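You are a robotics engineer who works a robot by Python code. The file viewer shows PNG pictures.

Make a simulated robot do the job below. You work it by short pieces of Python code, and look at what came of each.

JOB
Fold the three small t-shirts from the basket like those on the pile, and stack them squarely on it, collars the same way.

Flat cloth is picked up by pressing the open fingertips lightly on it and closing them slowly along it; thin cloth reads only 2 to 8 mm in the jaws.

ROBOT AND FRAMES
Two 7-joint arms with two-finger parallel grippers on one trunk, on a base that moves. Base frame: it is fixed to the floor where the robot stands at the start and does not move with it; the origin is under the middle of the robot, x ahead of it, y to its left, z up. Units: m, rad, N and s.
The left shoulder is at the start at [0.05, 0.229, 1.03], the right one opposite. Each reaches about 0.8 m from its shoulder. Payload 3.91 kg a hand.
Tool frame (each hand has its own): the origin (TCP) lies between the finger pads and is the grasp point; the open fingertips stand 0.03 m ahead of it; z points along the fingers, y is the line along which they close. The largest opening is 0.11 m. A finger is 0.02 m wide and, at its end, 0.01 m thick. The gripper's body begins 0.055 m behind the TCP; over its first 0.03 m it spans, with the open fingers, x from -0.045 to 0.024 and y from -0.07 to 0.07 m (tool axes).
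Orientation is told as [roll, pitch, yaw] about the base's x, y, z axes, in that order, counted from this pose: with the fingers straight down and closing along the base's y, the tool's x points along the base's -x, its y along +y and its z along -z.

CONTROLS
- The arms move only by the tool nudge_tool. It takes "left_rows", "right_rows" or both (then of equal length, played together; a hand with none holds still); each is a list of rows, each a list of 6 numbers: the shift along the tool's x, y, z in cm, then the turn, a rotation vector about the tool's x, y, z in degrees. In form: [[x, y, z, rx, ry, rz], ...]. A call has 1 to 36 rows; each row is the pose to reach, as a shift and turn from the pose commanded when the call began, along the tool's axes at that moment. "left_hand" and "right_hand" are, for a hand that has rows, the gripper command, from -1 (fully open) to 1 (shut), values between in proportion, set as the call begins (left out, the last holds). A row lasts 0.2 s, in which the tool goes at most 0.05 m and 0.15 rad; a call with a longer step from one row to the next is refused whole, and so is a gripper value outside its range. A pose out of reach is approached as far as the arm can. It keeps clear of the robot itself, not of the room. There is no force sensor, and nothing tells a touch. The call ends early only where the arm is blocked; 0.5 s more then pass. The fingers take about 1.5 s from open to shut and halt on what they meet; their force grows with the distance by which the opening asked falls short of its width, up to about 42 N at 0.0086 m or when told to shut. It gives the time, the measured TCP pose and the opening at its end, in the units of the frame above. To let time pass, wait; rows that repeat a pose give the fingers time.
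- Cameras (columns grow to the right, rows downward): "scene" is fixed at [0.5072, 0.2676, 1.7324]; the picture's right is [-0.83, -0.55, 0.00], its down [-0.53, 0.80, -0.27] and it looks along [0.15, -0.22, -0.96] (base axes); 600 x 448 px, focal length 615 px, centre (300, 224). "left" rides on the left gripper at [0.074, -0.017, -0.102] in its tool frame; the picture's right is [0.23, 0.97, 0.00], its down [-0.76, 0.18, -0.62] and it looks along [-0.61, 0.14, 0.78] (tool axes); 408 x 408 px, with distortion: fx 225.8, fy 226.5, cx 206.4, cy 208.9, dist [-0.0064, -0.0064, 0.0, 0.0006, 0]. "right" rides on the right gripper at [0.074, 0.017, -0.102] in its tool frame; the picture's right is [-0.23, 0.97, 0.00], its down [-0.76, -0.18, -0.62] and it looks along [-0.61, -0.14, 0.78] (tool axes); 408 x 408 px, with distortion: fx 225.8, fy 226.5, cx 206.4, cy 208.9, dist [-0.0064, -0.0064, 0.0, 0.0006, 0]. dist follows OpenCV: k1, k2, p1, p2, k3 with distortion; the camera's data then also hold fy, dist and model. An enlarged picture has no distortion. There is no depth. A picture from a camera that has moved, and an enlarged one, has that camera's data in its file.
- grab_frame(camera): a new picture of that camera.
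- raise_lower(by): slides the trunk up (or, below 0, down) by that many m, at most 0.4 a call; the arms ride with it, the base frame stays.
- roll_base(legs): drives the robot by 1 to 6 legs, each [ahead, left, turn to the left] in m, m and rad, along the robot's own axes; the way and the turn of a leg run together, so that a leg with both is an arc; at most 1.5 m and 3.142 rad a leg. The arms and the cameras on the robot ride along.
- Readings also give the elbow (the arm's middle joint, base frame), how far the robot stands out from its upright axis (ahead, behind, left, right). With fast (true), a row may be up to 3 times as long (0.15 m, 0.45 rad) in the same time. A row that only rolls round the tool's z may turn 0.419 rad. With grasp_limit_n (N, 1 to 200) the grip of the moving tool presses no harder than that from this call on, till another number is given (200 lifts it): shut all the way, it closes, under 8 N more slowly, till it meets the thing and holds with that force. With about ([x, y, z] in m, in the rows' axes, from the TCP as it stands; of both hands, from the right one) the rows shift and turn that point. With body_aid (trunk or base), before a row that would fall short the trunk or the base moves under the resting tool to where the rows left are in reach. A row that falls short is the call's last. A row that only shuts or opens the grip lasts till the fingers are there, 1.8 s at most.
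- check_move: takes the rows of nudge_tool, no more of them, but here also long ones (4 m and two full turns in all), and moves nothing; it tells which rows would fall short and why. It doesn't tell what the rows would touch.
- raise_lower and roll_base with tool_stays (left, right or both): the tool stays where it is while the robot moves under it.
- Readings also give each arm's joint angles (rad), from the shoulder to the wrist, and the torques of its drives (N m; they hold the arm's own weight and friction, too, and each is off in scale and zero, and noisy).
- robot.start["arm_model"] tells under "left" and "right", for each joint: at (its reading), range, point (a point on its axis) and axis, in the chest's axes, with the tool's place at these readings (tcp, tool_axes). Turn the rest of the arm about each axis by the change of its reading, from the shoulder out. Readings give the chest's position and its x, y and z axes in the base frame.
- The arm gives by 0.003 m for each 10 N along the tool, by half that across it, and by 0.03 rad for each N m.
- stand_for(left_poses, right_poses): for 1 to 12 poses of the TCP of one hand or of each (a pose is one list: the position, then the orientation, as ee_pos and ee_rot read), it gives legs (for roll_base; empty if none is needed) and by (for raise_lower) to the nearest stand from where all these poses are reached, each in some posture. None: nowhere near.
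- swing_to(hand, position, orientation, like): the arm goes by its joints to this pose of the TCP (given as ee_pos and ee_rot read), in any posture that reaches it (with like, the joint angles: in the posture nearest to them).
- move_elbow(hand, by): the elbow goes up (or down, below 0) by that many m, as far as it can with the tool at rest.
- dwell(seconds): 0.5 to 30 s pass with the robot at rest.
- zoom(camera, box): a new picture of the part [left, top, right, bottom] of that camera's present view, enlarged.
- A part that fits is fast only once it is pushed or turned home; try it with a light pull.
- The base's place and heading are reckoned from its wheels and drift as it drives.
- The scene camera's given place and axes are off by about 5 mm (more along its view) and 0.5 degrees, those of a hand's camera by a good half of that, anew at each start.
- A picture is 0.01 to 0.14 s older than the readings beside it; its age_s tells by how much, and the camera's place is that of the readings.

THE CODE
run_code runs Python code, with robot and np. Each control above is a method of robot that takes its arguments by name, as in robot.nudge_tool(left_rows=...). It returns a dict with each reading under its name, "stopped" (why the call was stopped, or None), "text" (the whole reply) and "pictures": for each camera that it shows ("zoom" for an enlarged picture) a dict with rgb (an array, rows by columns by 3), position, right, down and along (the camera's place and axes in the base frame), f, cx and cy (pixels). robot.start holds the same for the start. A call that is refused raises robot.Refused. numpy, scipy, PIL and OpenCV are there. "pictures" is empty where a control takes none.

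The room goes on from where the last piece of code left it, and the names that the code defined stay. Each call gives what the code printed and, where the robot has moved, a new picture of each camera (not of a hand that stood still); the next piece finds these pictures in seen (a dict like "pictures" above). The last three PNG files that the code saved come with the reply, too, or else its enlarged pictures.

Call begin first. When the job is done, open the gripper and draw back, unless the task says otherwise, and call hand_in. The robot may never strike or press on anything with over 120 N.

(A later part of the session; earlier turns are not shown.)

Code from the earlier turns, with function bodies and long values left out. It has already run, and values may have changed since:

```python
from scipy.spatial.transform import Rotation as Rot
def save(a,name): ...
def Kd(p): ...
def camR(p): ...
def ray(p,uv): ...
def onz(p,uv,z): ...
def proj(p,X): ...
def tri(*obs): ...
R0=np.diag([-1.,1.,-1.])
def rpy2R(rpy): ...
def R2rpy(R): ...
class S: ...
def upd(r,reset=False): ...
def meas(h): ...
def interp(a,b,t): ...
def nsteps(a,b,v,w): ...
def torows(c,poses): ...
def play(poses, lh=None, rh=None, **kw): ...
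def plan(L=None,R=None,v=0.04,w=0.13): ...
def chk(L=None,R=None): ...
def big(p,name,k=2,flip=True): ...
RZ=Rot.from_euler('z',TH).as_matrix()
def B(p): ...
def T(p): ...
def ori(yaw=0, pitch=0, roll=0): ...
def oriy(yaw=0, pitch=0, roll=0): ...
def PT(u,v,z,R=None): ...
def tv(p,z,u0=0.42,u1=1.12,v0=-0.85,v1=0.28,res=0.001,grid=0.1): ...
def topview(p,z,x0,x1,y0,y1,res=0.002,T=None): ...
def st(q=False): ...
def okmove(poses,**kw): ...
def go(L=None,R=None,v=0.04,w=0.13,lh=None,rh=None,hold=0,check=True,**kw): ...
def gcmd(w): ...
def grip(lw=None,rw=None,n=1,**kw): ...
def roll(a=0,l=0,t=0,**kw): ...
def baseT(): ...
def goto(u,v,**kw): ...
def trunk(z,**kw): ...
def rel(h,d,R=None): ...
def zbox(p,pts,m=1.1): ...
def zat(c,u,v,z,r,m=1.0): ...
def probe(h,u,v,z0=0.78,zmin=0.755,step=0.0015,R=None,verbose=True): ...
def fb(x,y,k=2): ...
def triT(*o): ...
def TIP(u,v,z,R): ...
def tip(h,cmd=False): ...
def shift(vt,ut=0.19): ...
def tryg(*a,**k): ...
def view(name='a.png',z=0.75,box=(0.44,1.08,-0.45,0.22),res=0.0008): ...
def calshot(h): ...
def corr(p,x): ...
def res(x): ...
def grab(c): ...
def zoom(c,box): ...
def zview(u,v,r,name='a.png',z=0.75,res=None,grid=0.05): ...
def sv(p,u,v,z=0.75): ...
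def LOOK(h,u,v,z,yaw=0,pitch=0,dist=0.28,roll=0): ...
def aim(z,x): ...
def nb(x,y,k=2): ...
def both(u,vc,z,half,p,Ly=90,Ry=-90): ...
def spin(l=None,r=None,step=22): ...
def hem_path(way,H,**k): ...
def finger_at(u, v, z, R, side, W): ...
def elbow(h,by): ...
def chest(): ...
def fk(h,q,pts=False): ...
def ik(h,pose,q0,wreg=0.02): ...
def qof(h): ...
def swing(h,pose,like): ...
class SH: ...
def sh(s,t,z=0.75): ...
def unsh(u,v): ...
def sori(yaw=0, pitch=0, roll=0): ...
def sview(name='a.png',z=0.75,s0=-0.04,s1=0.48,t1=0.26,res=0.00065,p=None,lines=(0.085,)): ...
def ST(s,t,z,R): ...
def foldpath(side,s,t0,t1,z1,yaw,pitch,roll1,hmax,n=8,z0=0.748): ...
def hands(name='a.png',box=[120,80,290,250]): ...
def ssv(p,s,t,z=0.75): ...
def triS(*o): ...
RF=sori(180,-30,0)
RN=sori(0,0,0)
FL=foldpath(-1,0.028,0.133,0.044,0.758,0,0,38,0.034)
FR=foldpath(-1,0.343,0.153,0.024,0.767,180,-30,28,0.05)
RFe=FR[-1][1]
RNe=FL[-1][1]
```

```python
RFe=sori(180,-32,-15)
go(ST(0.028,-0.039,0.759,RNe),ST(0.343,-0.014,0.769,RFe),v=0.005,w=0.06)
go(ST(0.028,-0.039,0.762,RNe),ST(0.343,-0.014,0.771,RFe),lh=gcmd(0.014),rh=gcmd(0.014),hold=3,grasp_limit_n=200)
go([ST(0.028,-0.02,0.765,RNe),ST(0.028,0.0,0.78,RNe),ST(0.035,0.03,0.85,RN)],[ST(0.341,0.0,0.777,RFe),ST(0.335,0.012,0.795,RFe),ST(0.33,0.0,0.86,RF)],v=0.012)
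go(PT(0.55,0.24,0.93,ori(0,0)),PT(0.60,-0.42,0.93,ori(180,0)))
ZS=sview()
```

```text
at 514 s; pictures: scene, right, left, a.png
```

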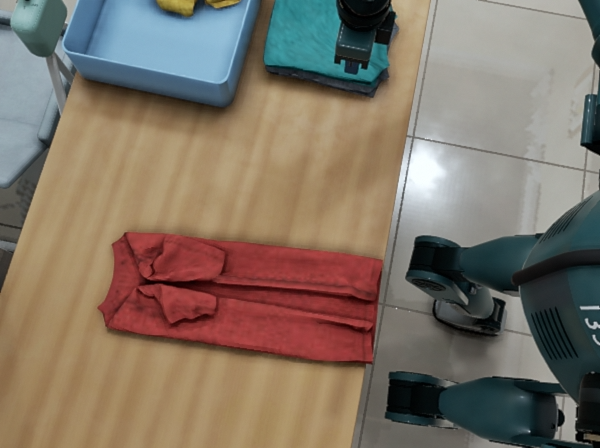

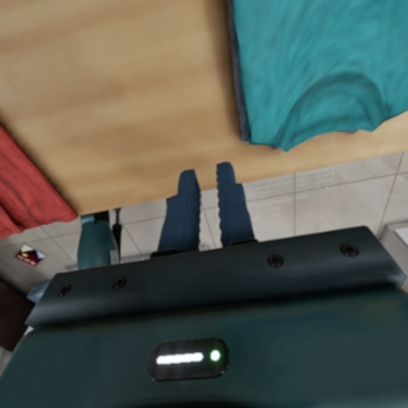

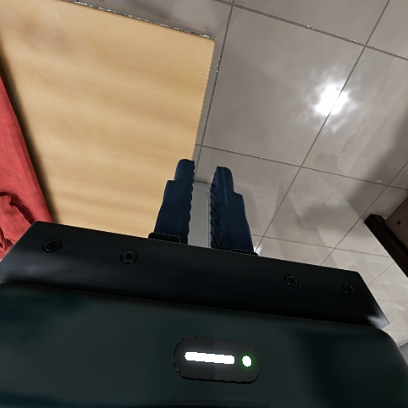

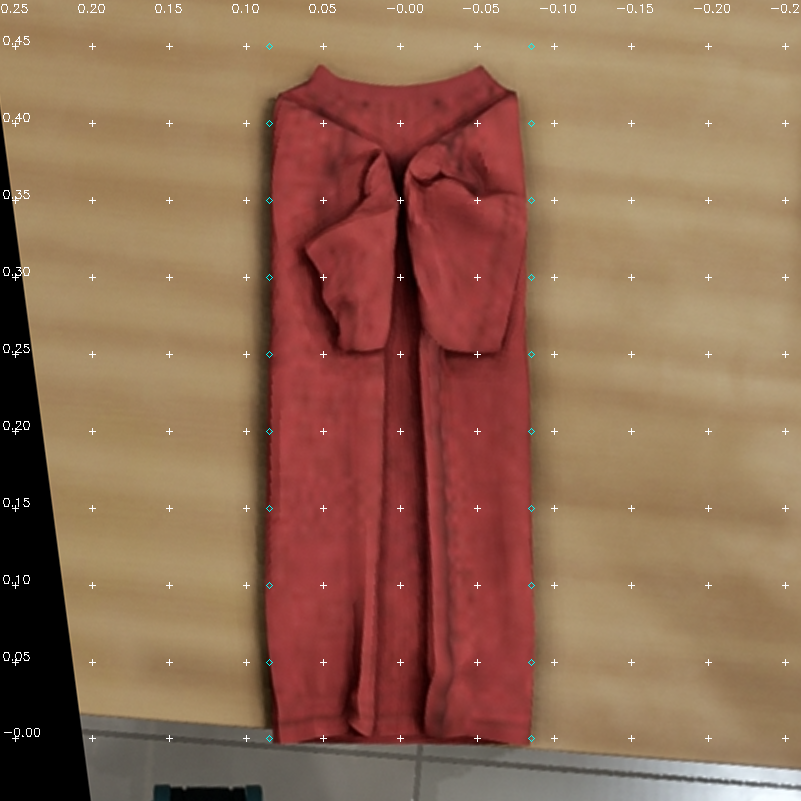

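```python
RN=sori(0,0,0)
go([ST(0.06,0.05,0.85,RN),ST(0.06,0.0,0.79,RN)],lh=gcmd(0.10),hold=3)
go(ST(0.06,0.0,0.7465,RN),v=0.01); st()
go(ST(0.032,0.0,0.7465,RN),v=0.007); st()
go([ST(0.032,0.0,0.80,RN),TIP(0.52,-0.06,0.86,ori(0,15))],v=0.03)
ZL=zat('left',0.48,-0.085,0.745,0.09); save(tv(ZL,0.74,0.42,0.56,-0.20,0.03,res=0.0003,grid=0.02),'b.png')
go(PT(0.55,0.24,0.93,ori(0,0)))
ZS=sview(s0=-0.06)
```

```text
t 518.3 stopped None base T [ 0.1855 -0.1205] -0.0 chest z 1.098
  left [ 0.5424 -0.0815  0.7767] rpy [ 0.2 -0.2  5. ] w 0.0999 err mm [-0.5 -1.2  0.2] elb [0.5222 0.2133 1.0221] 
  right [ 0.5988 -0.4214  0.9285] rpy [ -0.1   0.1 179.9] w 0.0135 err mm [-1.2 -1.4 -1.5] elb [ 0.3836 -0.6229  1.0681] 
t 519.6 stopped None base T [ 0.1855 -0.1205] -0.0 chest z 1.098
  left [ 0.5137 -0.0828  0.7749] rpy [ 0.2 -0.2  5.1] w 0.0999 err mm [-1.3  0.  -1.6] elb [0.5215 0.2121 1.0185] 
  right [ 0.5988 -0.4215  0.9285] rpy [ -0.1   0.1 179.9] w 0.0135 err mm [-1.2 -1.5 -1.5] elb [ 0.3836 -0.6229  1.0681]
at 523 s; pictures: scene, left, b.png, a.png
```

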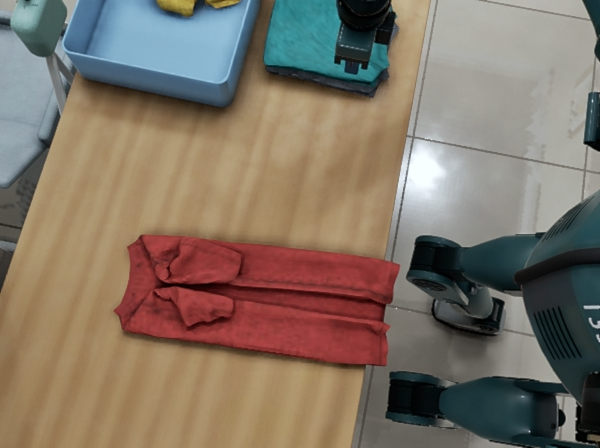

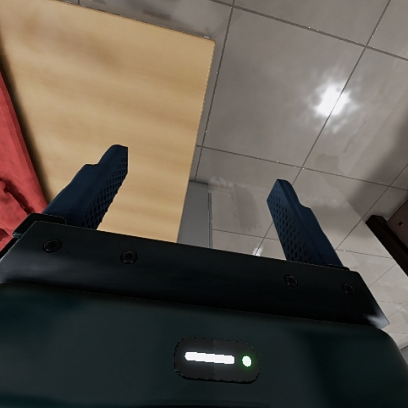

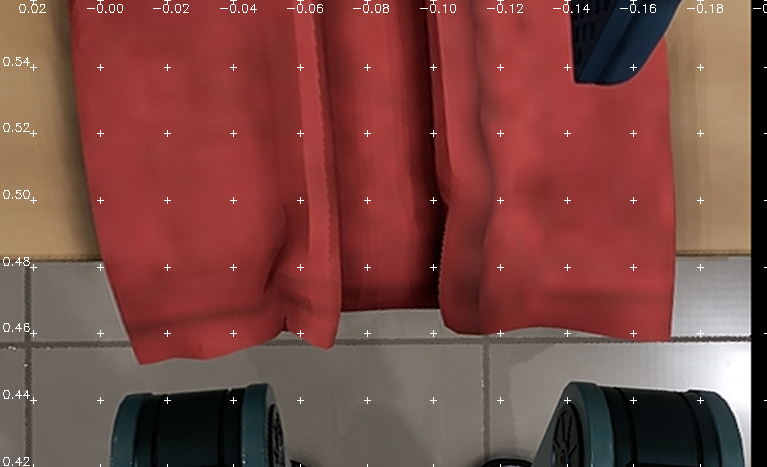

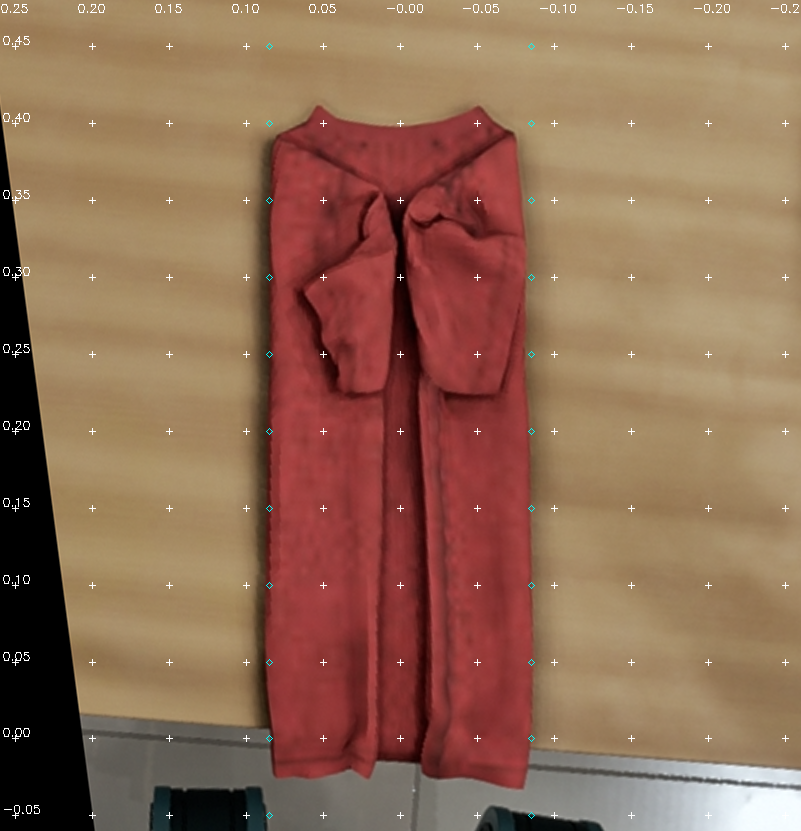

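```python
def hori(side,pitch,lean,a=None):
    a=SH.a if a is None else a
    return RZ@Rot.from_euler('z',a).as_matrix()@Rot.from_euler('zxy',[-side*90,-side*lean,pitch],degrees=True).as_matrix()@R0
spin(l=85,r=85)
LEAN=18
RL=hori(1,-40,LEAN); RR=hori(-1,-40,LEAN)
trunk(1.15)
pre=[TIP(0.475,-0.028,0.80,RL)],[TIP(0.475,-0.143,0.80,RR)]
chk([TIP(0.52,0.02,0.86,hori(1,-20,LEAN))]+pre[0]+[TIP(0.47,-0.028,0.745,RL)],[TIP(0.52,-0.19,0.86,hori(-1,-20,LEAN))]+pre[1]+[TIP(0.47,-0.143,0.745,RR)])
go([TIP(0.52,0.02,0.86,hori(1,-20,LEAN))]+pre[0],[TIP(0.52,-0.19,0.86,hori(-1,-20,LEAN))]+pre[1],lh=gcmd(0.055),rh=gcmd(0.055)); st(True)
```

```text
left hand would fall short: row 1, 2, 3 (row 1: joint 4 at its end (1 is at the shoulder); short by 0.02 m and 0.035 rad; another posture of the arm reaches the last pose; with body_aid the robot looks for a place from which the rows are in reach)
Traceback (most recent call last):
  File "code112", line 11, in <module>
    go([TIP(0.52,0.02,0.86,hori(1,-20,LEAN))]+pre[0],[TIP(0.52,-0.19,0.86,hori(-1,-20,LEAN))]+pre[1],lh=gcmd(0.055),rh=gcmd(0.055)); st(True)
    ~~^^^^^^^^^^^^^^^^^^^^^^^^^^^^^^^^^^^^^^^^^^^^^^^^^^^^^^^^^^^^^^^^^^^^^^^^^^^^^^^^^^^^^^^^^^^^^^^^^^^^^^^^^^^^^^^^^^^^^^^^^^^^^
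RuntimeError: not moved: left hand would fall short: row 7, 8, 9, 10 (row 7: joint 4 at its end (1 is at the shoulder); short by 0.011 m and 0.017 rad; the last pose is in reach with the trunk moved by 0.05 m; with body_aid the robot looks for a place from which the rows are in reach)
at 526 s; pictures: scene, right, left
```

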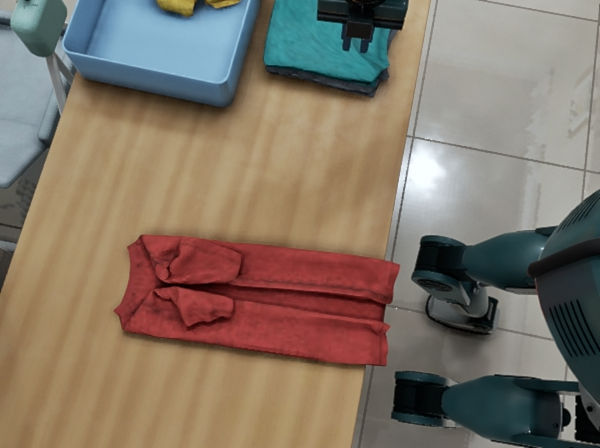

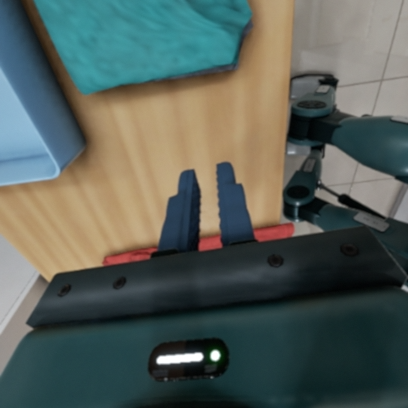

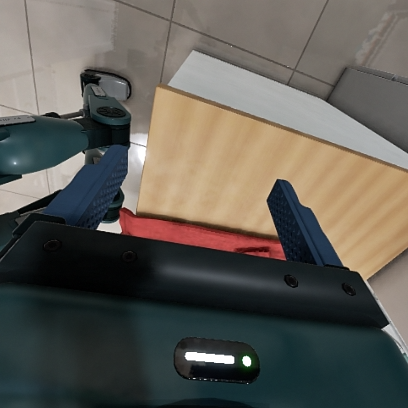

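```python
trunk(1.22)
go([TIP(0.55,0.04,0.88,hori(1,-10,LEAN)),TIP(0.475,-0.028,0.80,RL)],[TIP(0.55,-0.21,0.88,hori(-1,-10,LEAN)),TIP(0.475,-0.143,0.80,RR)],lh=gcmd(0.055),rh=gcmd(0.055)); st(True)
chk([TIP(0.455,-0.028,0.77,RL),TIP(0.46,-0.028,0.745,RL),TIP(0.479,-0.028,0.745,RL)],[TIP(0.455,-0.143,0.77,RR),TIP(0.46,-0.143,0.745,RR),TIP(0.479,-0.143,0.745,RR)])
```

```text
t 530.7 stopped None base T [ 0.1855 -0.1205] -0.0 chest z 1.2212
  left [ 0.4597 -0.02    0.822 ] rpy [ 41.6 -13.6 -96.7] w 0.0553 err mm [3.8 0.4 0.1] elb [0.3697 0.3175 1.032 ] [0.635, 0.792, -1.869, 2.274, -0.356, -1.271, 0.305]
  right [ 0.4591 -0.1548  0.8203] rpy [-41.5 -13.7 106.6] w 0.0546 err mm [ 1.6 -1.  -1.6] elb [ 0.3564 -0.5212  0.9895] [0.457, 0.658, -1.646, 2.206, -0.29, -1.201, 0.005]
left hand would fall short: row 1, 2 (row 1: the arm would meet the robot's body; short by 0.022 m and 0.0 rad; another posture of the arm reaches the last pose; with body_aid the robot looks for a place from which the rows are in reach)
right hand would fall short: row 1 (row 1: the arm would meet the robot's body; short by 0.006 m and 0.0 rad; another posture of the arm reaches the last pose; with body_aid the robot looks for a place from which the rows are in reach)
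at 531 s; pictures: scene, right, left
```

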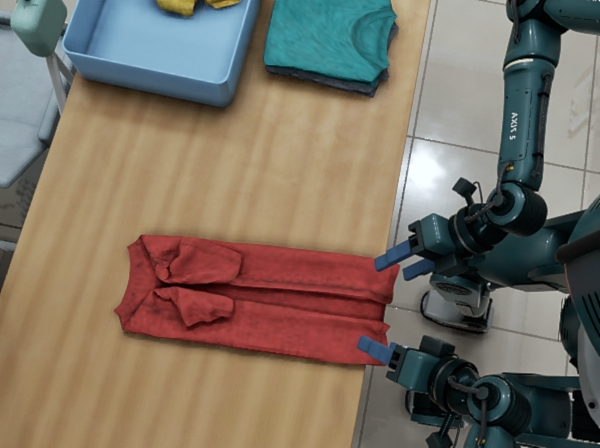

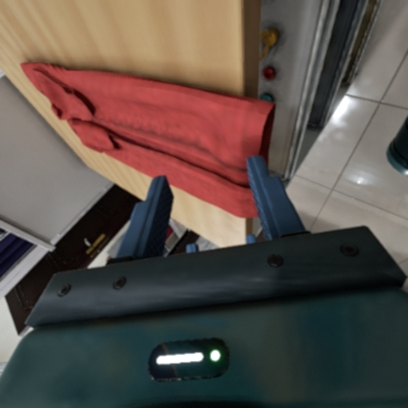

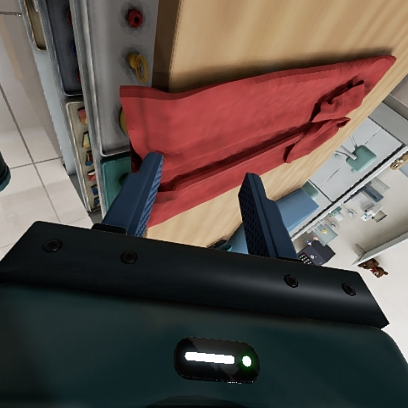

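```python
grip(0.085,0.085,n=2)
go(TIP(0.476,-0.028,0.745,RL),TIP(0.476,-0.143,0.745,RR),v=0.015); st(True)
hands('b.png',box=[60,60,350,350])
```

```text
t 533.3 stopped None base T [ 0.1855 -0.1205] -0.0 chest z 1.2211
  left [ 0.4601 -0.022   0.7676] rpy [ 41.6 -13.6 -96.7] w 0.0852 err mm [ 3.2 -1.6  0.7] elb [0.3611 0.3023 1.0141] [0.564, 0.74, -1.873, 2.084, -0.44, -1.164, 0.382]
  right [ 0.4598 -0.1553  0.7663] rpy [-41.5 -13.7 106.6] w 0.0856 err mm [ 1.2 -1.5 -0.6] elb [ 0.348  -0.5122  0.9789] [0.417, 0.625, -1.672, 2.018, -0.377, -1.066, 0.089]
at 533 s; pictures: scene, right, left, b.png
```

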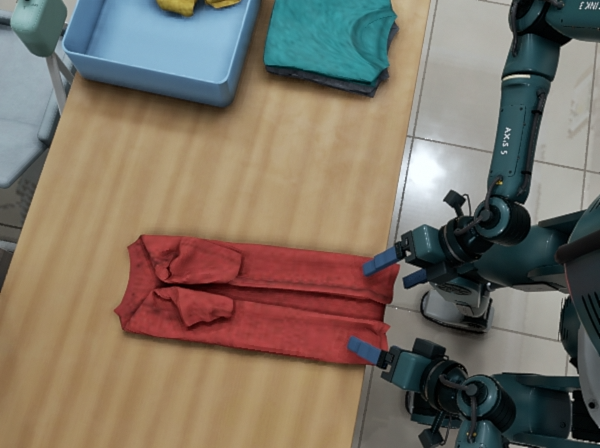

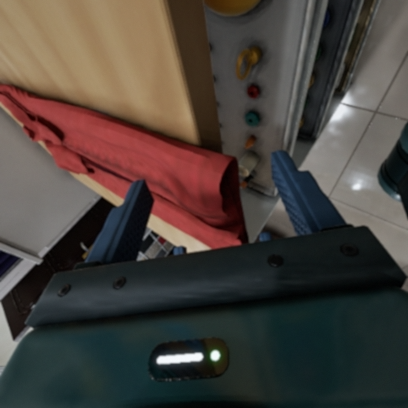

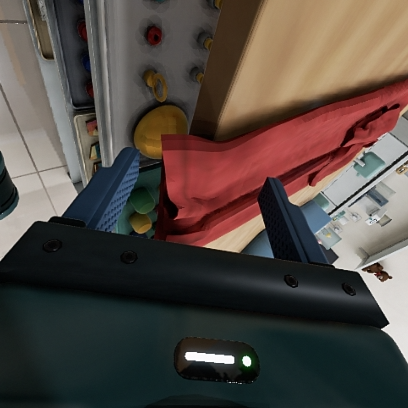

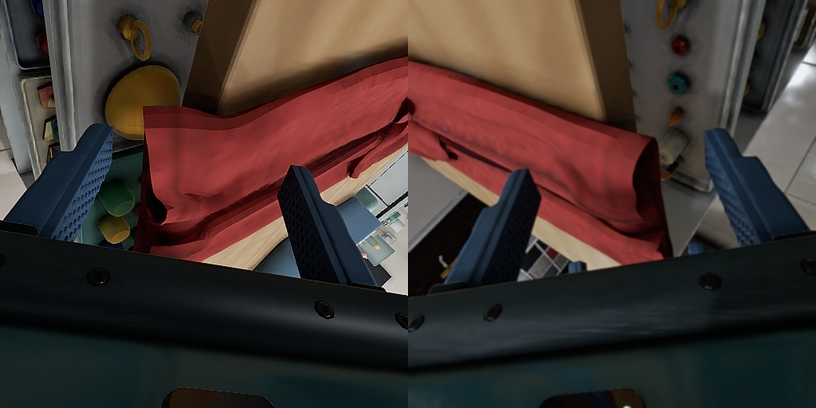

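```python
go(TIP(0.477,-0.028,0.746,RL),TIP(0.478,-0.143,0.746,RR),lh=gcmd(0.03),rh=gcmd(0.03),hold=4,grasp_limit_n=200)
hands('a.png',box=[120,80,290,250])
grip(0,0,n=3,grasp_limit_n=15); st()
go(TIP(0.485,-0.0275,0.785,hori(1,-32,LEAN)),TIP(0.486,-0.1425,0.785,hori(-1,-32,LEAN)),v=0.015); st()
hands('b.png',box=[100,60,310,270])
```

```text
t 536.7 stopped None base T [ 0.1855 -0.1205] -0.0 chest z 1.2211
  left [ 0.4583 -0.0215  0.7698] rpy [ 41.5 -13.8 -96.9] w 0.0031 err mm [ 0.4 -1.1  1.9] elb [0.3602 0.3075 1.0179] 
  right [ 0.4613 -0.1549  0.7677] rpy [-41.4 -13.8 106.6] w 0.0041 err mm [ 0.8 -1.  -0.2] elb [ 0.3478 -0.5145  0.9804] 
t 538.5 stopped None base T [ 0.1855 -0.1205] -0.0 chest z 1.2226
  left [ 0.47   -0.0186  0.8092] rpy [ 33.5 -15.1 -94.9] w 0.0031 err mm [0.9 1.  0. ] elb [0.3815 0.3188 1.0436] 
  right [ 0.4731 -0.1534  0.8064] rpy [-33.3 -15.2 104.5] w 0.004 err mm [ 1.4 -0.3 -2.8] elb [ 0.3764 -0.5182  0.997 ]
at 539 s; pictures: scene, right, left, a.png, b.png
```

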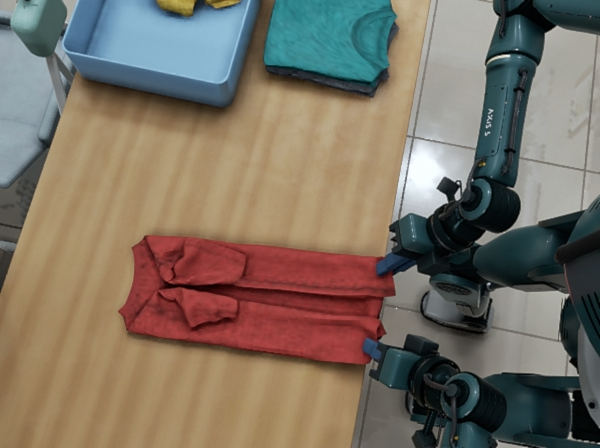

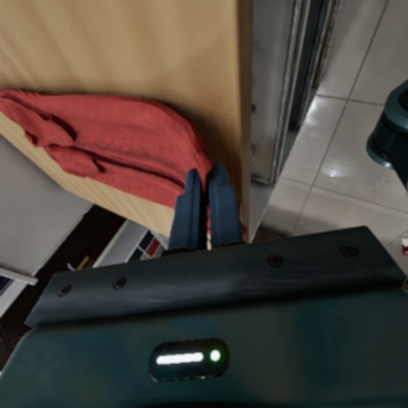

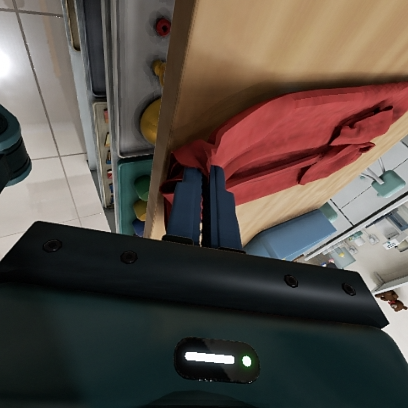

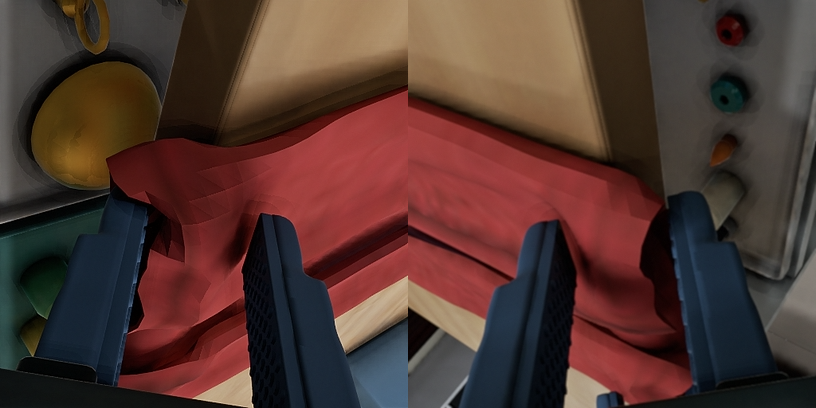

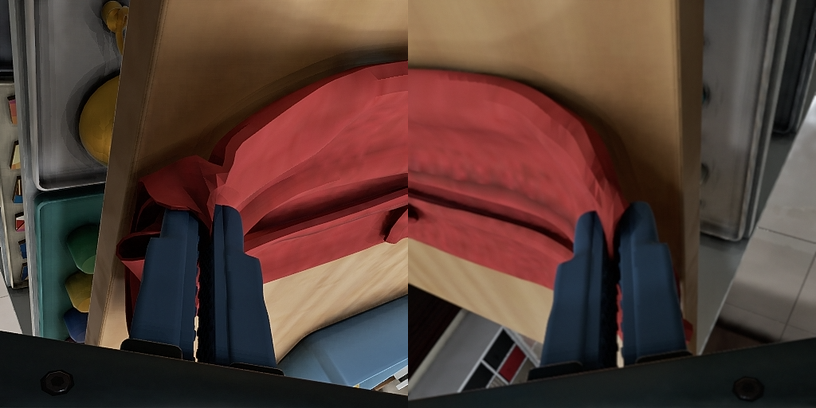

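```python
HH=0.0575
def pair(s,z,p,tc=0.0,hh=None,lean=None):
    hh=HH if hh is None else hh; lean=LEAN if lean is None else lean
    return ST(s,tc+hh,z,hori(1,p,lean)),ST(s,tc-hh,z,hori(-1,p,lean))
def ppath(way,**k):
    LR=[pair(*w) for w in way]; return go([a for a,b in LR],[b for a,b in LR],**k)
print(unsh(*tip('left',True)[:2]),unsh(*tip('right',True)[:2]))
ppath([(0.01,0.83,-20),(0.025,0.89,-8),(0.035,0.925,0)],v=0.02); st(True)
hands('b.png',box=[0,0,408,408]); ZS=sview(s0=-0.06,s1=0.36,t1=0.2)
```

```text
[0.007  0.0577] [-0.0021 -0.0569]
t 540.7 stopped None base T [ 0.1855 -0.1205] -0.0 chest z 1.2225
  left [ 0.5137 -0.0154  0.9536] rpy [ -0.2 -18.  -85. ] w 0.0031 err mm [1.5 0.6 0.1] elb [0.4382 0.3343 1.1479] [1.215, 0.871, -1.524, 2.281, 1.278, -1.237, -0.084]
  right [ 0.5243 -0.149   0.9524] rpy [ -0.1 -17.9  94.8] w 0.0036 err mm [ 0.5  0.1 -1.1] elb [ 0.4705 -0.4963  1.0695] [0.967, 0.562, -1.251, 2.128, 1.189, -1.497, -0.215]
at 541 s; pictures: scene, right, left, b.png, a.png
```

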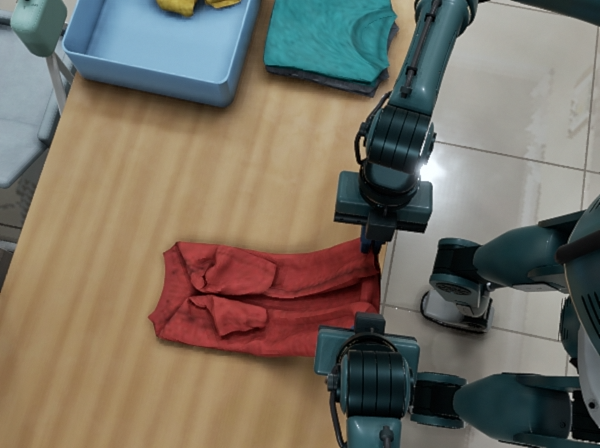

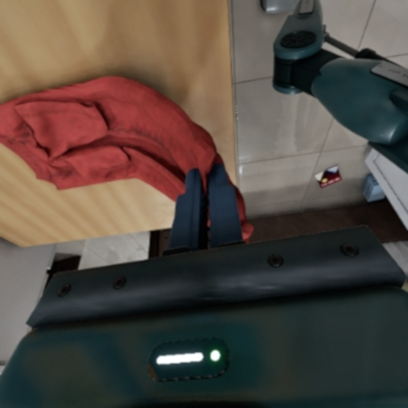

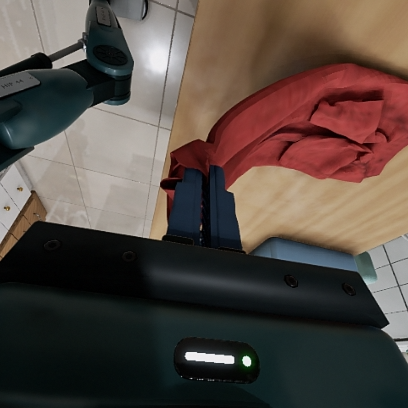

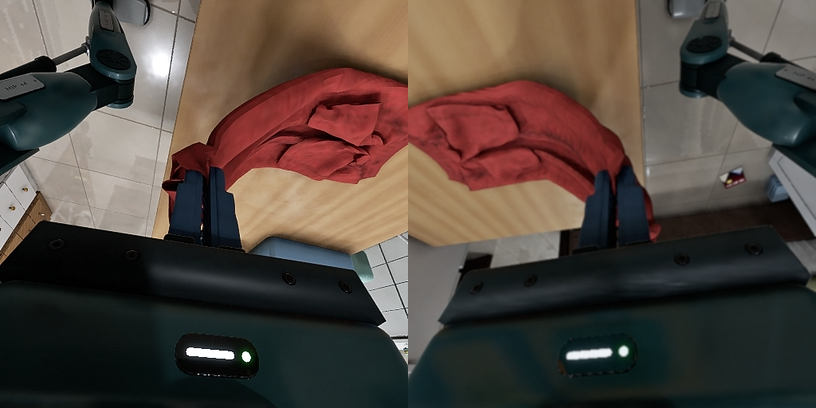

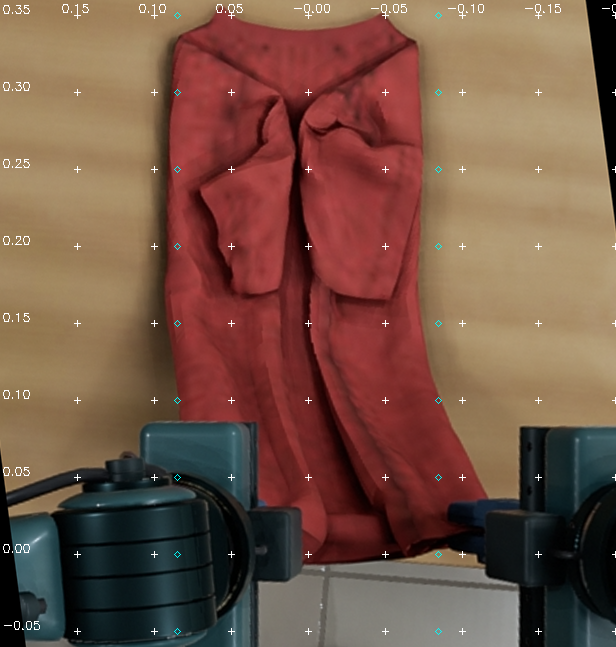

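```python
ppath([(0.02,0.96,0),(0.015,0.99,0)],v=0.015); st(True)
hands('b.png',box=[0,0,408,408]); ZS=sview(s0=-0.06,s1=0.36,t1=0.2)
```

```text
t 542.6 stopped None base T [ 0.1855 -0.1205] -0.0 chest z 1.2226
  left [ 0.4954 -0.0176  1.0203] rpy [ -0.1 -17.8 -85. ] w 0.0031 err mm [3.2 0.2 1.8] elb [0.443  0.3331 1.1762] [1.333, 0.878, -1.41, 2.393, 1.447, -1.354, 0.009]
  right [ 0.5046 -0.1503  1.0198] rpy [ -0.1 -17.9  94.8] w 0.0036 err mm [0.7 0.5 1.3] elb [ 0.4879 -0.4922  1.0997] [1.073, 0.543, -1.155, 2.241, 1.335, -1.621, -0.084]
at 543 s; pictures: scene, right, left, b.png, a.png
```

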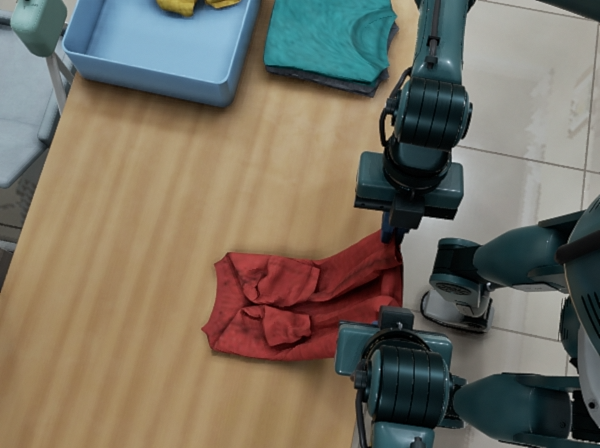

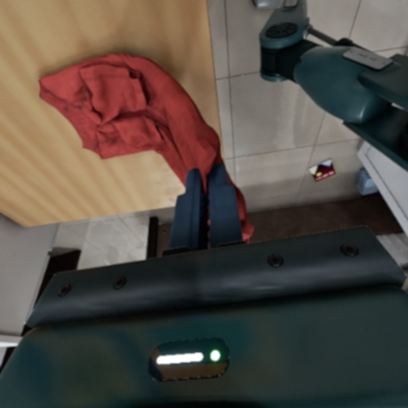

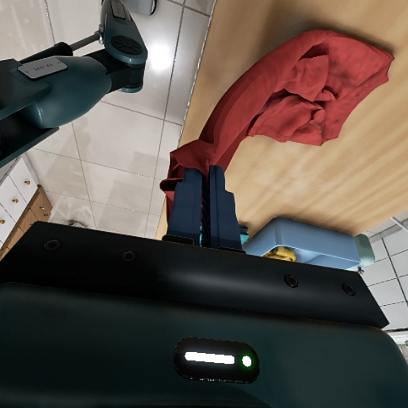

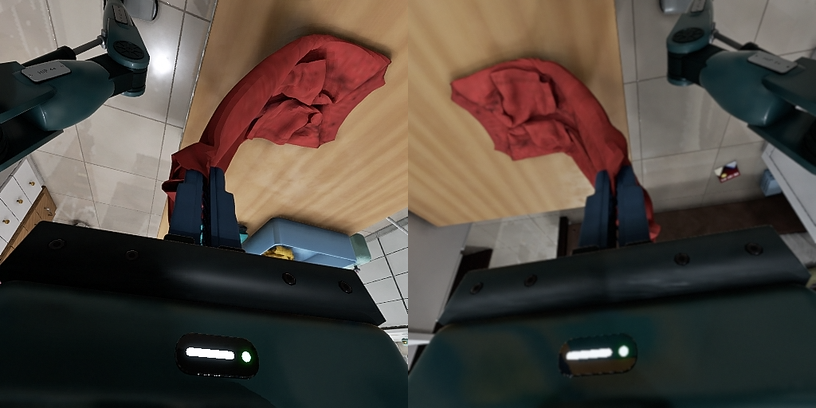

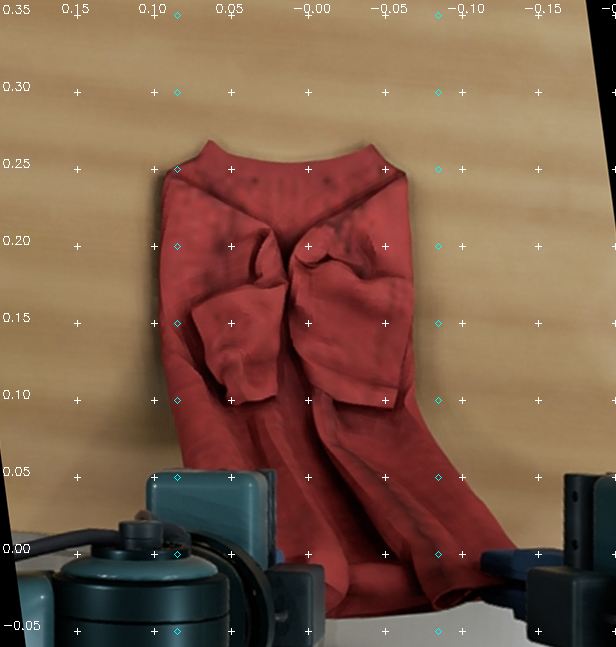

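```python
SH.O=sh(0,0.011)[:2]
ppath([(0.025,0.955,0,-0.005),(0.05,0.925,0),(0.09,0.91,5)],v=0.02)
keep=dict(S.cmd); trunk(1.08,tool_stays='both'); st(True)
S.cmd=keep
ppath([(0.15,0.875,12),(0.195,0.83,18),(0.222,0.795,22)],v=0.02); st(True)
hands('b.png',box=[0,0,408,408]); ZS=sview(s0=-0.06,s1=0.36,t1=0.2)
```

```text
t 547.5 stopped None base T [ 0.1855 -0.1205] -0.0 chest z 1.0822
  left [ 0.5688 -0.0013  0.9404] rpy [ -5.  -17.7 -83.5] w 0.0031 err mm [0. 0. 0.] elb [0.4598 0.3295 1.0672] [1.477, 0.84, -1.326, 2.068, 1.758, -1.473, -0.246]
  right [ 0.5821 -0.1347  0.9391] rpy [  5.2 -17.9  93.5] w 0.0036 err mm [0. 0. 0.] elb [ 0.5222 -0.4552  0.9992] [1.248, 0.41, -1.073, 1.866, 1.546, -1.717, -0.25]
t 550.3 stopped None base T [ 0.1854 -0.1206] -0.0 chest z 1.0822
  left [0.709  0.0104 0.8238] rpy [-22.7 -16.7 -78.3] w 0.003 err mm [ 0.9 -1.8  2.3] elb [0.5171 0.2349 1.0125] [1.306, 0.469, -1.388, 1.107, 1.815, -1.595, -0.817]
  right [ 0.7226 -0.1221  0.8194] rpy [ 22.8 -16.5  88. ] w 0.0036 err mm [ 2.8 -1.2 -2.1] elb [ 0.5398 -0.3359  0.9956] [1.262, 0.017, -1.162, 0.695, 1.532, -1.726, -0.939]
at 550 s; pictures: scene, right, left, b.png, a.png
```

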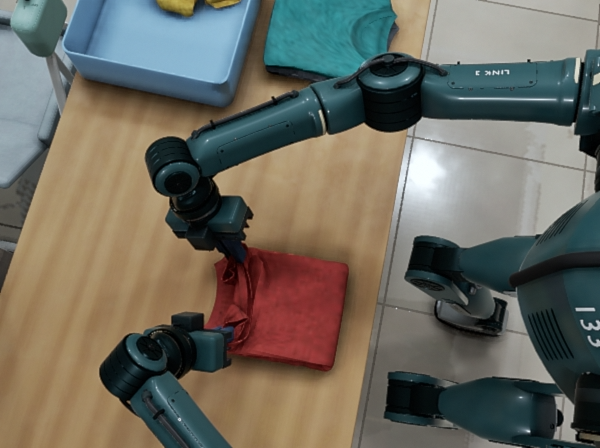

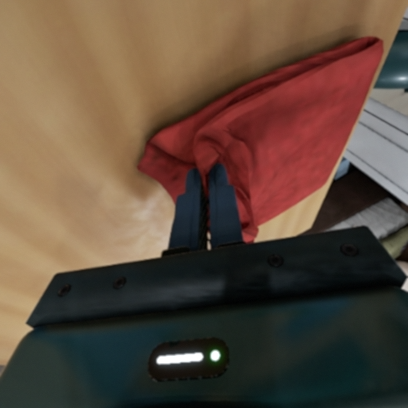

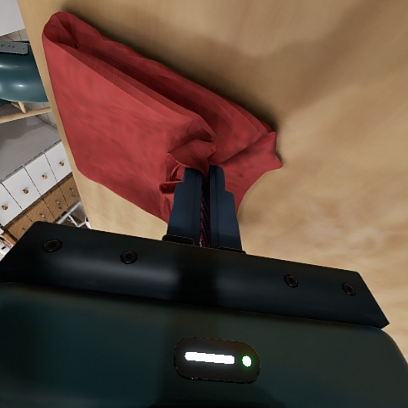

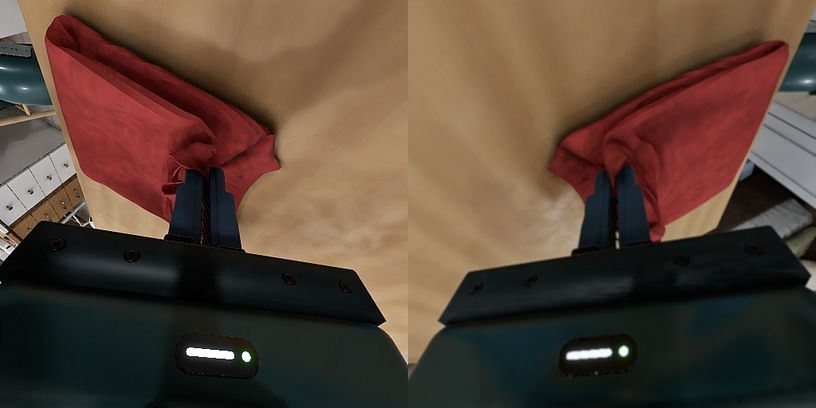

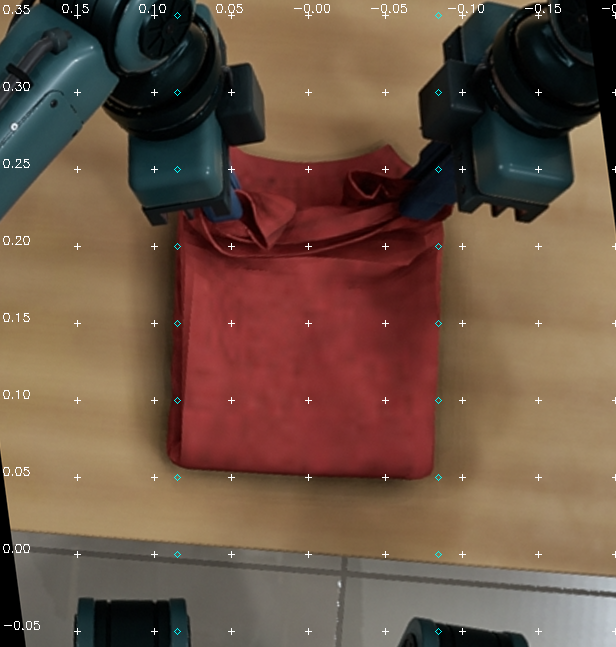

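```python
ppath([(0.228,0.777,22)],v=0.01)
grip(0.022,0.022,n=2,grasp_limit_n=200)
ppath([(0.25,0.776,15),(0.285,0.775,5),(0.29,0.83,0)],v=0.012)
go(PT(0.62,0.22,0.92,hori(1,0,0)),PT(0.62,-0.38,0.92,hori(-1,0,0)))
ZS=sview(s0=0.0,s1=0.32,t1=0.15,res=0.0004)
```

```text
at 556 s; pictures: scene, right, left, a.png
```

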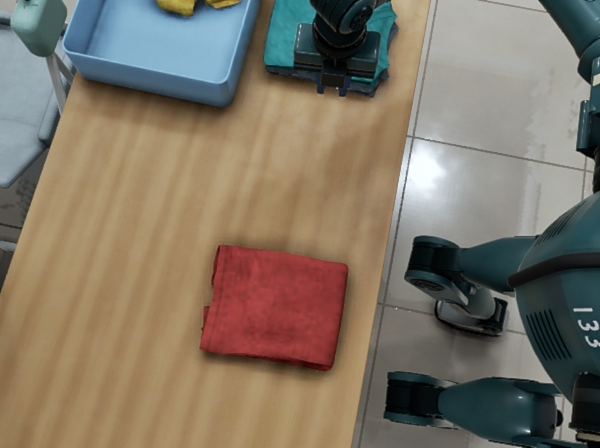

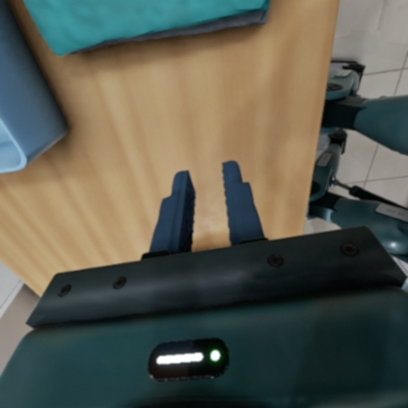

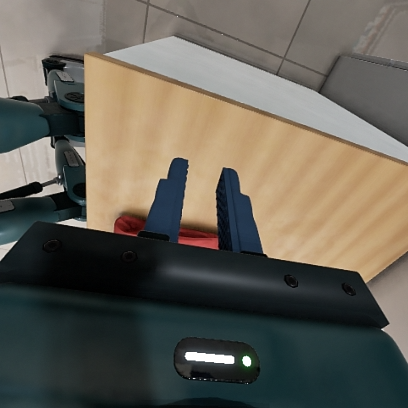

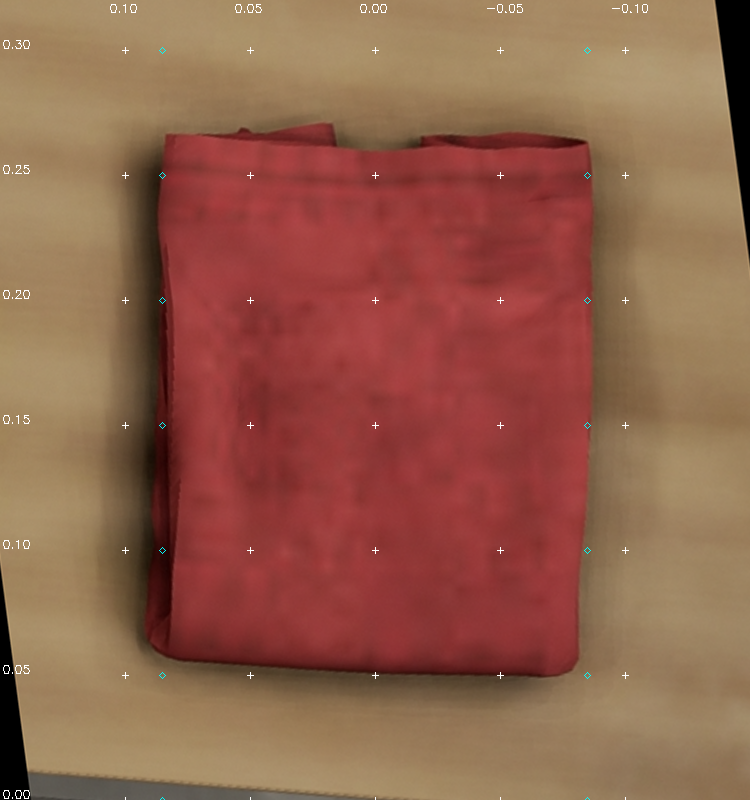

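```python
q=sh(0.26,0.0)
go([PT(0.70,0.10,0.90,ori(-130,0)),PT(0.80,q[1]+0.03,0.83,ori(-180,-3))],lh=-1); st(True)
ZL=zat('left',q[0]-0.01,q[1],0.755,0.075); big(ZL,'b.png',2,False)
go(PT(0.70,0.14,0.88,ori(-120,0)))
q2=sh(0.16,0.085)
go(PT(q2[0],q2[1]+0.06,0.81,oriy(-85,-25))); st(True)
ZL2=zat('left',q2[0],q2[1],0.755,0.1); big(ZL2,'a.png',2,True)
```

```text
t 559.7 stopped None base T [ 0.1855 -0.1205] -0.0 chest z 1.0797
  left [ 0.8008 -0.0223  0.8335] rpy [ -0.2   3.  179.9] w 0.1098 err mm [ 0.8 -0.3  3.5] elb [0.5466 0.1476 1.0428] [1.452, 0.187, -1.527, 0.867, 1.433, -1.471, -2.463]
  right [ 0.6223 -0.3789  0.9176] rpy [-0.2 -0.2 94.9] w 0.0219 err mm [ 2.3  1.1 -2.4] elb [ 0.4231 -0.5942  1.0366] [1.293, 0.983, -1.131, 1.923, 1.496, -1.812, -0.752]
t 563.7 stopped None base T [ 0.1855 -0.1205] -0.0 chest z 1.0836
  left [0.636  0.0826 0.8122] rpy [  0.1 -24.8 -84.9] w 0.1098 err mm [ 1.9 -1.4  2.2] elb [0.4067 0.361  1.0206] [1.194, 1.012, -1.4, 1.827, 1.634, -1.145, -0.756]
  right [ 0.6222 -0.379   0.9176] rpy [-0.2 -0.2 94.9] w 0.0219 err mm [ 2.2  1.  -2.4] elb [ 0.4261 -0.5963  1.04  ] [1.286, 0.984, -1.134, 1.925, 1.491, -1.803, -0.754]
at 564 s; pictures: scene, left, b.png, a.png
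```

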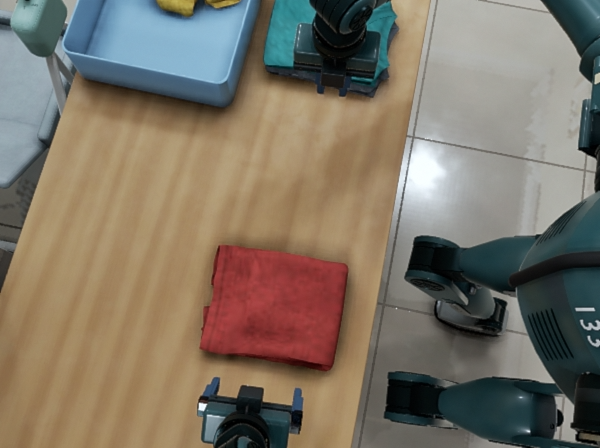

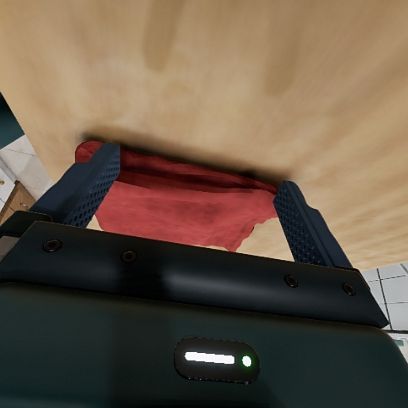

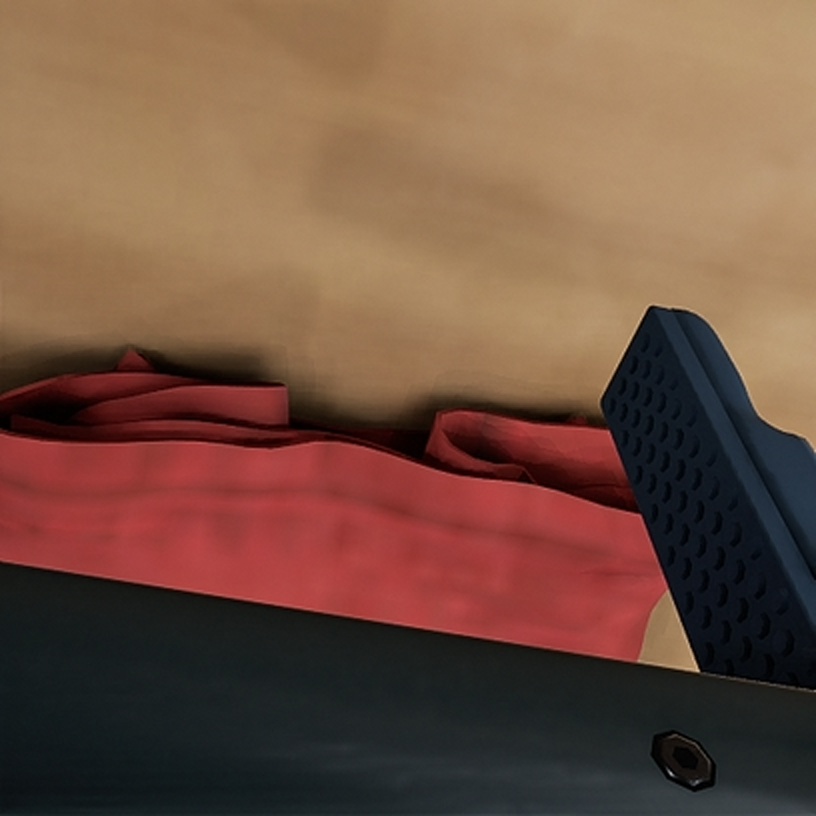

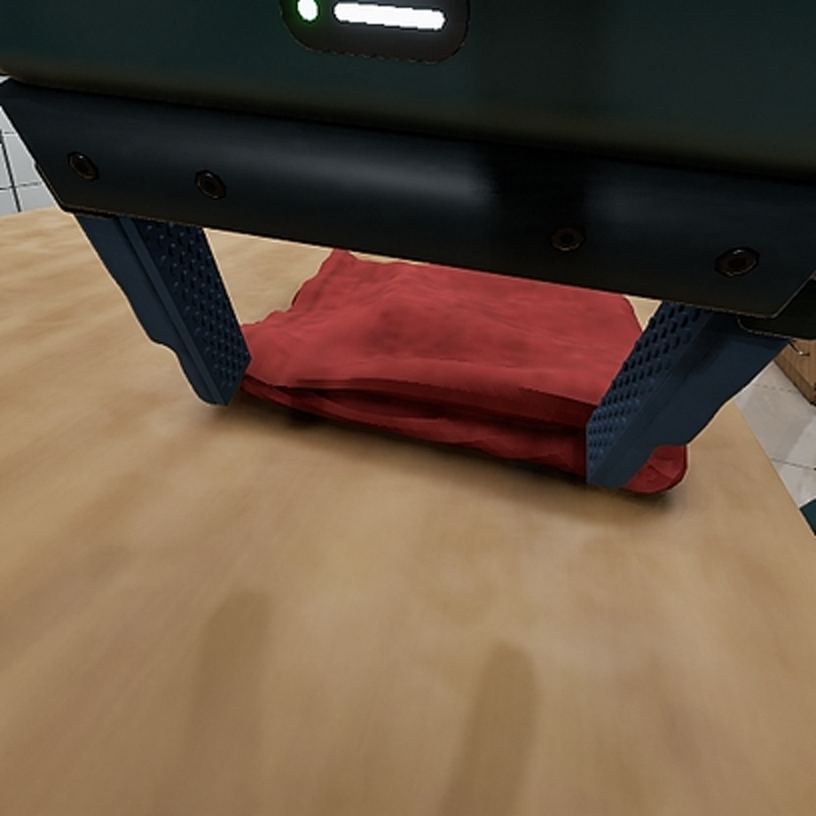

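```python
go(PT(0.66,0.10,0.90,hori(1,0,10)),PT(0.66,-0.25,0.90,hori(-1,0,10)),lh=gcmd(0.046),rh=gcmd(0.046))
trunk(1.03)
HH=0.055
ppath([(0.254,0.81,14)],hold=2)
ppath([(0.254,0.754,14)],v=0.012); st()
ppath([(0.254,0.7505,14)],v=0.012); st(True)
hands('b.png',box=[110,70,300,260])
```

```text
t 569.8 stopped None base T [ 0.1855 -0.1205] -0.0 chest z 1.031
  left [0.7337 0.0109 0.7824] rpy [-14.6 -17.5 -80.8] w 0.0457 err mm [-2.7 -1.2  0.7] elb [0.519  0.2304 0.9722] 
  right [ 0.7468 -0.1164  0.7808] rpy [ 14.6 -17.6  90.3] w 0.0456 err mm [-0.9 -0.4 -0.9] elb [ 0.5446 -0.3349  0.9585] 
t 570.4 stopped None base T [ 0.1854 -0.1206] -0.0 chest z 1.0311
  left [0.734  0.0116 0.7789] rpy [-14.4 -17.5 -80.8] w 0.0457 err mm [-2.4 -0.5  0.7] elb [0.5167 0.2339 0.9739] [1.353, 0.466, -1.426, 1.105, 1.768, -1.501, -0.848]
  right [ 0.7488 -0.1165  0.7783] rpy [ 14.6 -17.6  90.4] w 0.0457 err mm [ 1.1 -0.6  0.1] elb [ 0.541  -0.3365  0.9575] [1.314, 0.016, -1.227, 0.686, 1.546, -1.613, -0.979]
at 570 s; pictures: scene, right, left, b.png
```

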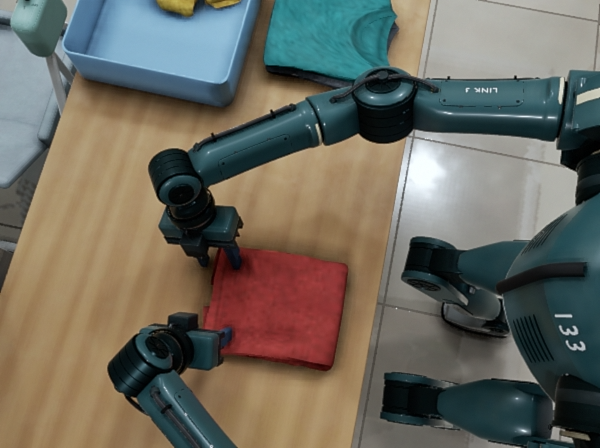

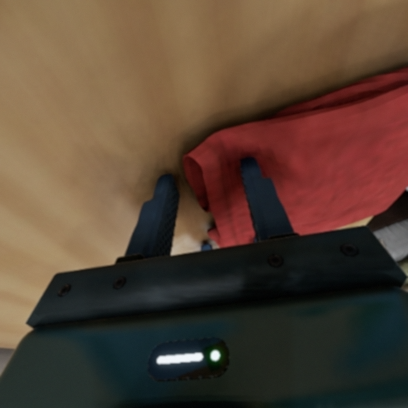

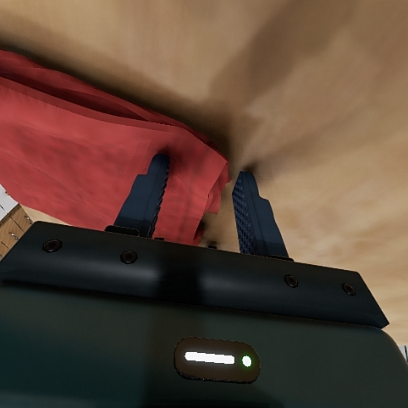

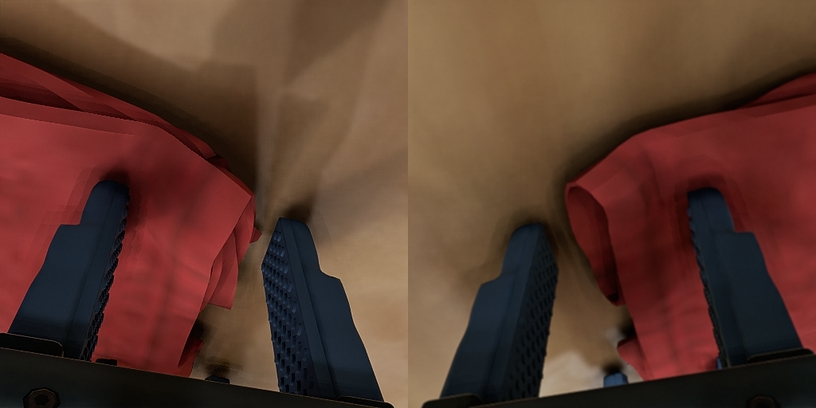

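```python
ppath([(0.254,0.747,14)],v=0.012); st()
ppath([(0.246,0.745,14)],v=0.001,lh=1,rh=1,grasp_limit_n=20)
grip(0,0,n=2); st()
hands('a.png',box=[110,70,300,260])
ppath([(0.243,0.785,10)],v=0.012); st()
hands('b.png',box=[110,70,300,260])
```

```text
t 570.9 stopped None base T [ 0.1854 -0.1205] -0.0 chest z 1.0305
  left [0.7341 0.0115 0.7785] rpy [-14.4 -17.2 -80.9] w 0.0457 err mm [-2.4 -0.6  3.8] elb [0.5215 0.2329 0.9686] 
  right [ 0.7487 -0.1166  0.7781] rpy [ 14.3 -17.8  90.6] w 0.0451 err mm [ 1.  -0.6  3.4] elb [ 0.541  -0.3365  0.9575] 
t 575.7 stopped None base T [ 0.1855 -0.1205] -0.0 chest z 1.0307
  left [0.7278 0.0112 0.7772] rpy [-14.1 -17.9 -80.7] w 0.0052 err mm [-0.7 -0.2  4.5] elb [0.5132 0.2393 0.9697] 
  right [ 0.7413 -0.1154  0.776 ] rpy [ 14.7 -17.6  90.5] w 0.0032 err mm [1.6 1.3 3.3] elb [ 0.543  -0.3414  0.9506] 
t 576.9 stopped None base T [ 0.1854 -0.1206] -0.0 chest z 1.0293
  left [0.7206 0.0094 0.8162] rpy [-10.5 -17.4 -81.7] w 0.0049 err mm [-3.  -1.6  3.1] elb [0.5118 0.2554 0.9917] 
  right [ 0.7358 -0.117   0.8121] rpy [ 10.7 -17.6  91.6] w 0.0035 err mm [ 1.  0. -1.] elb [ 0.5478 -0.3632  0.9605]
at 577 s; pictures: scene, right, left, a.png, b.png
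```

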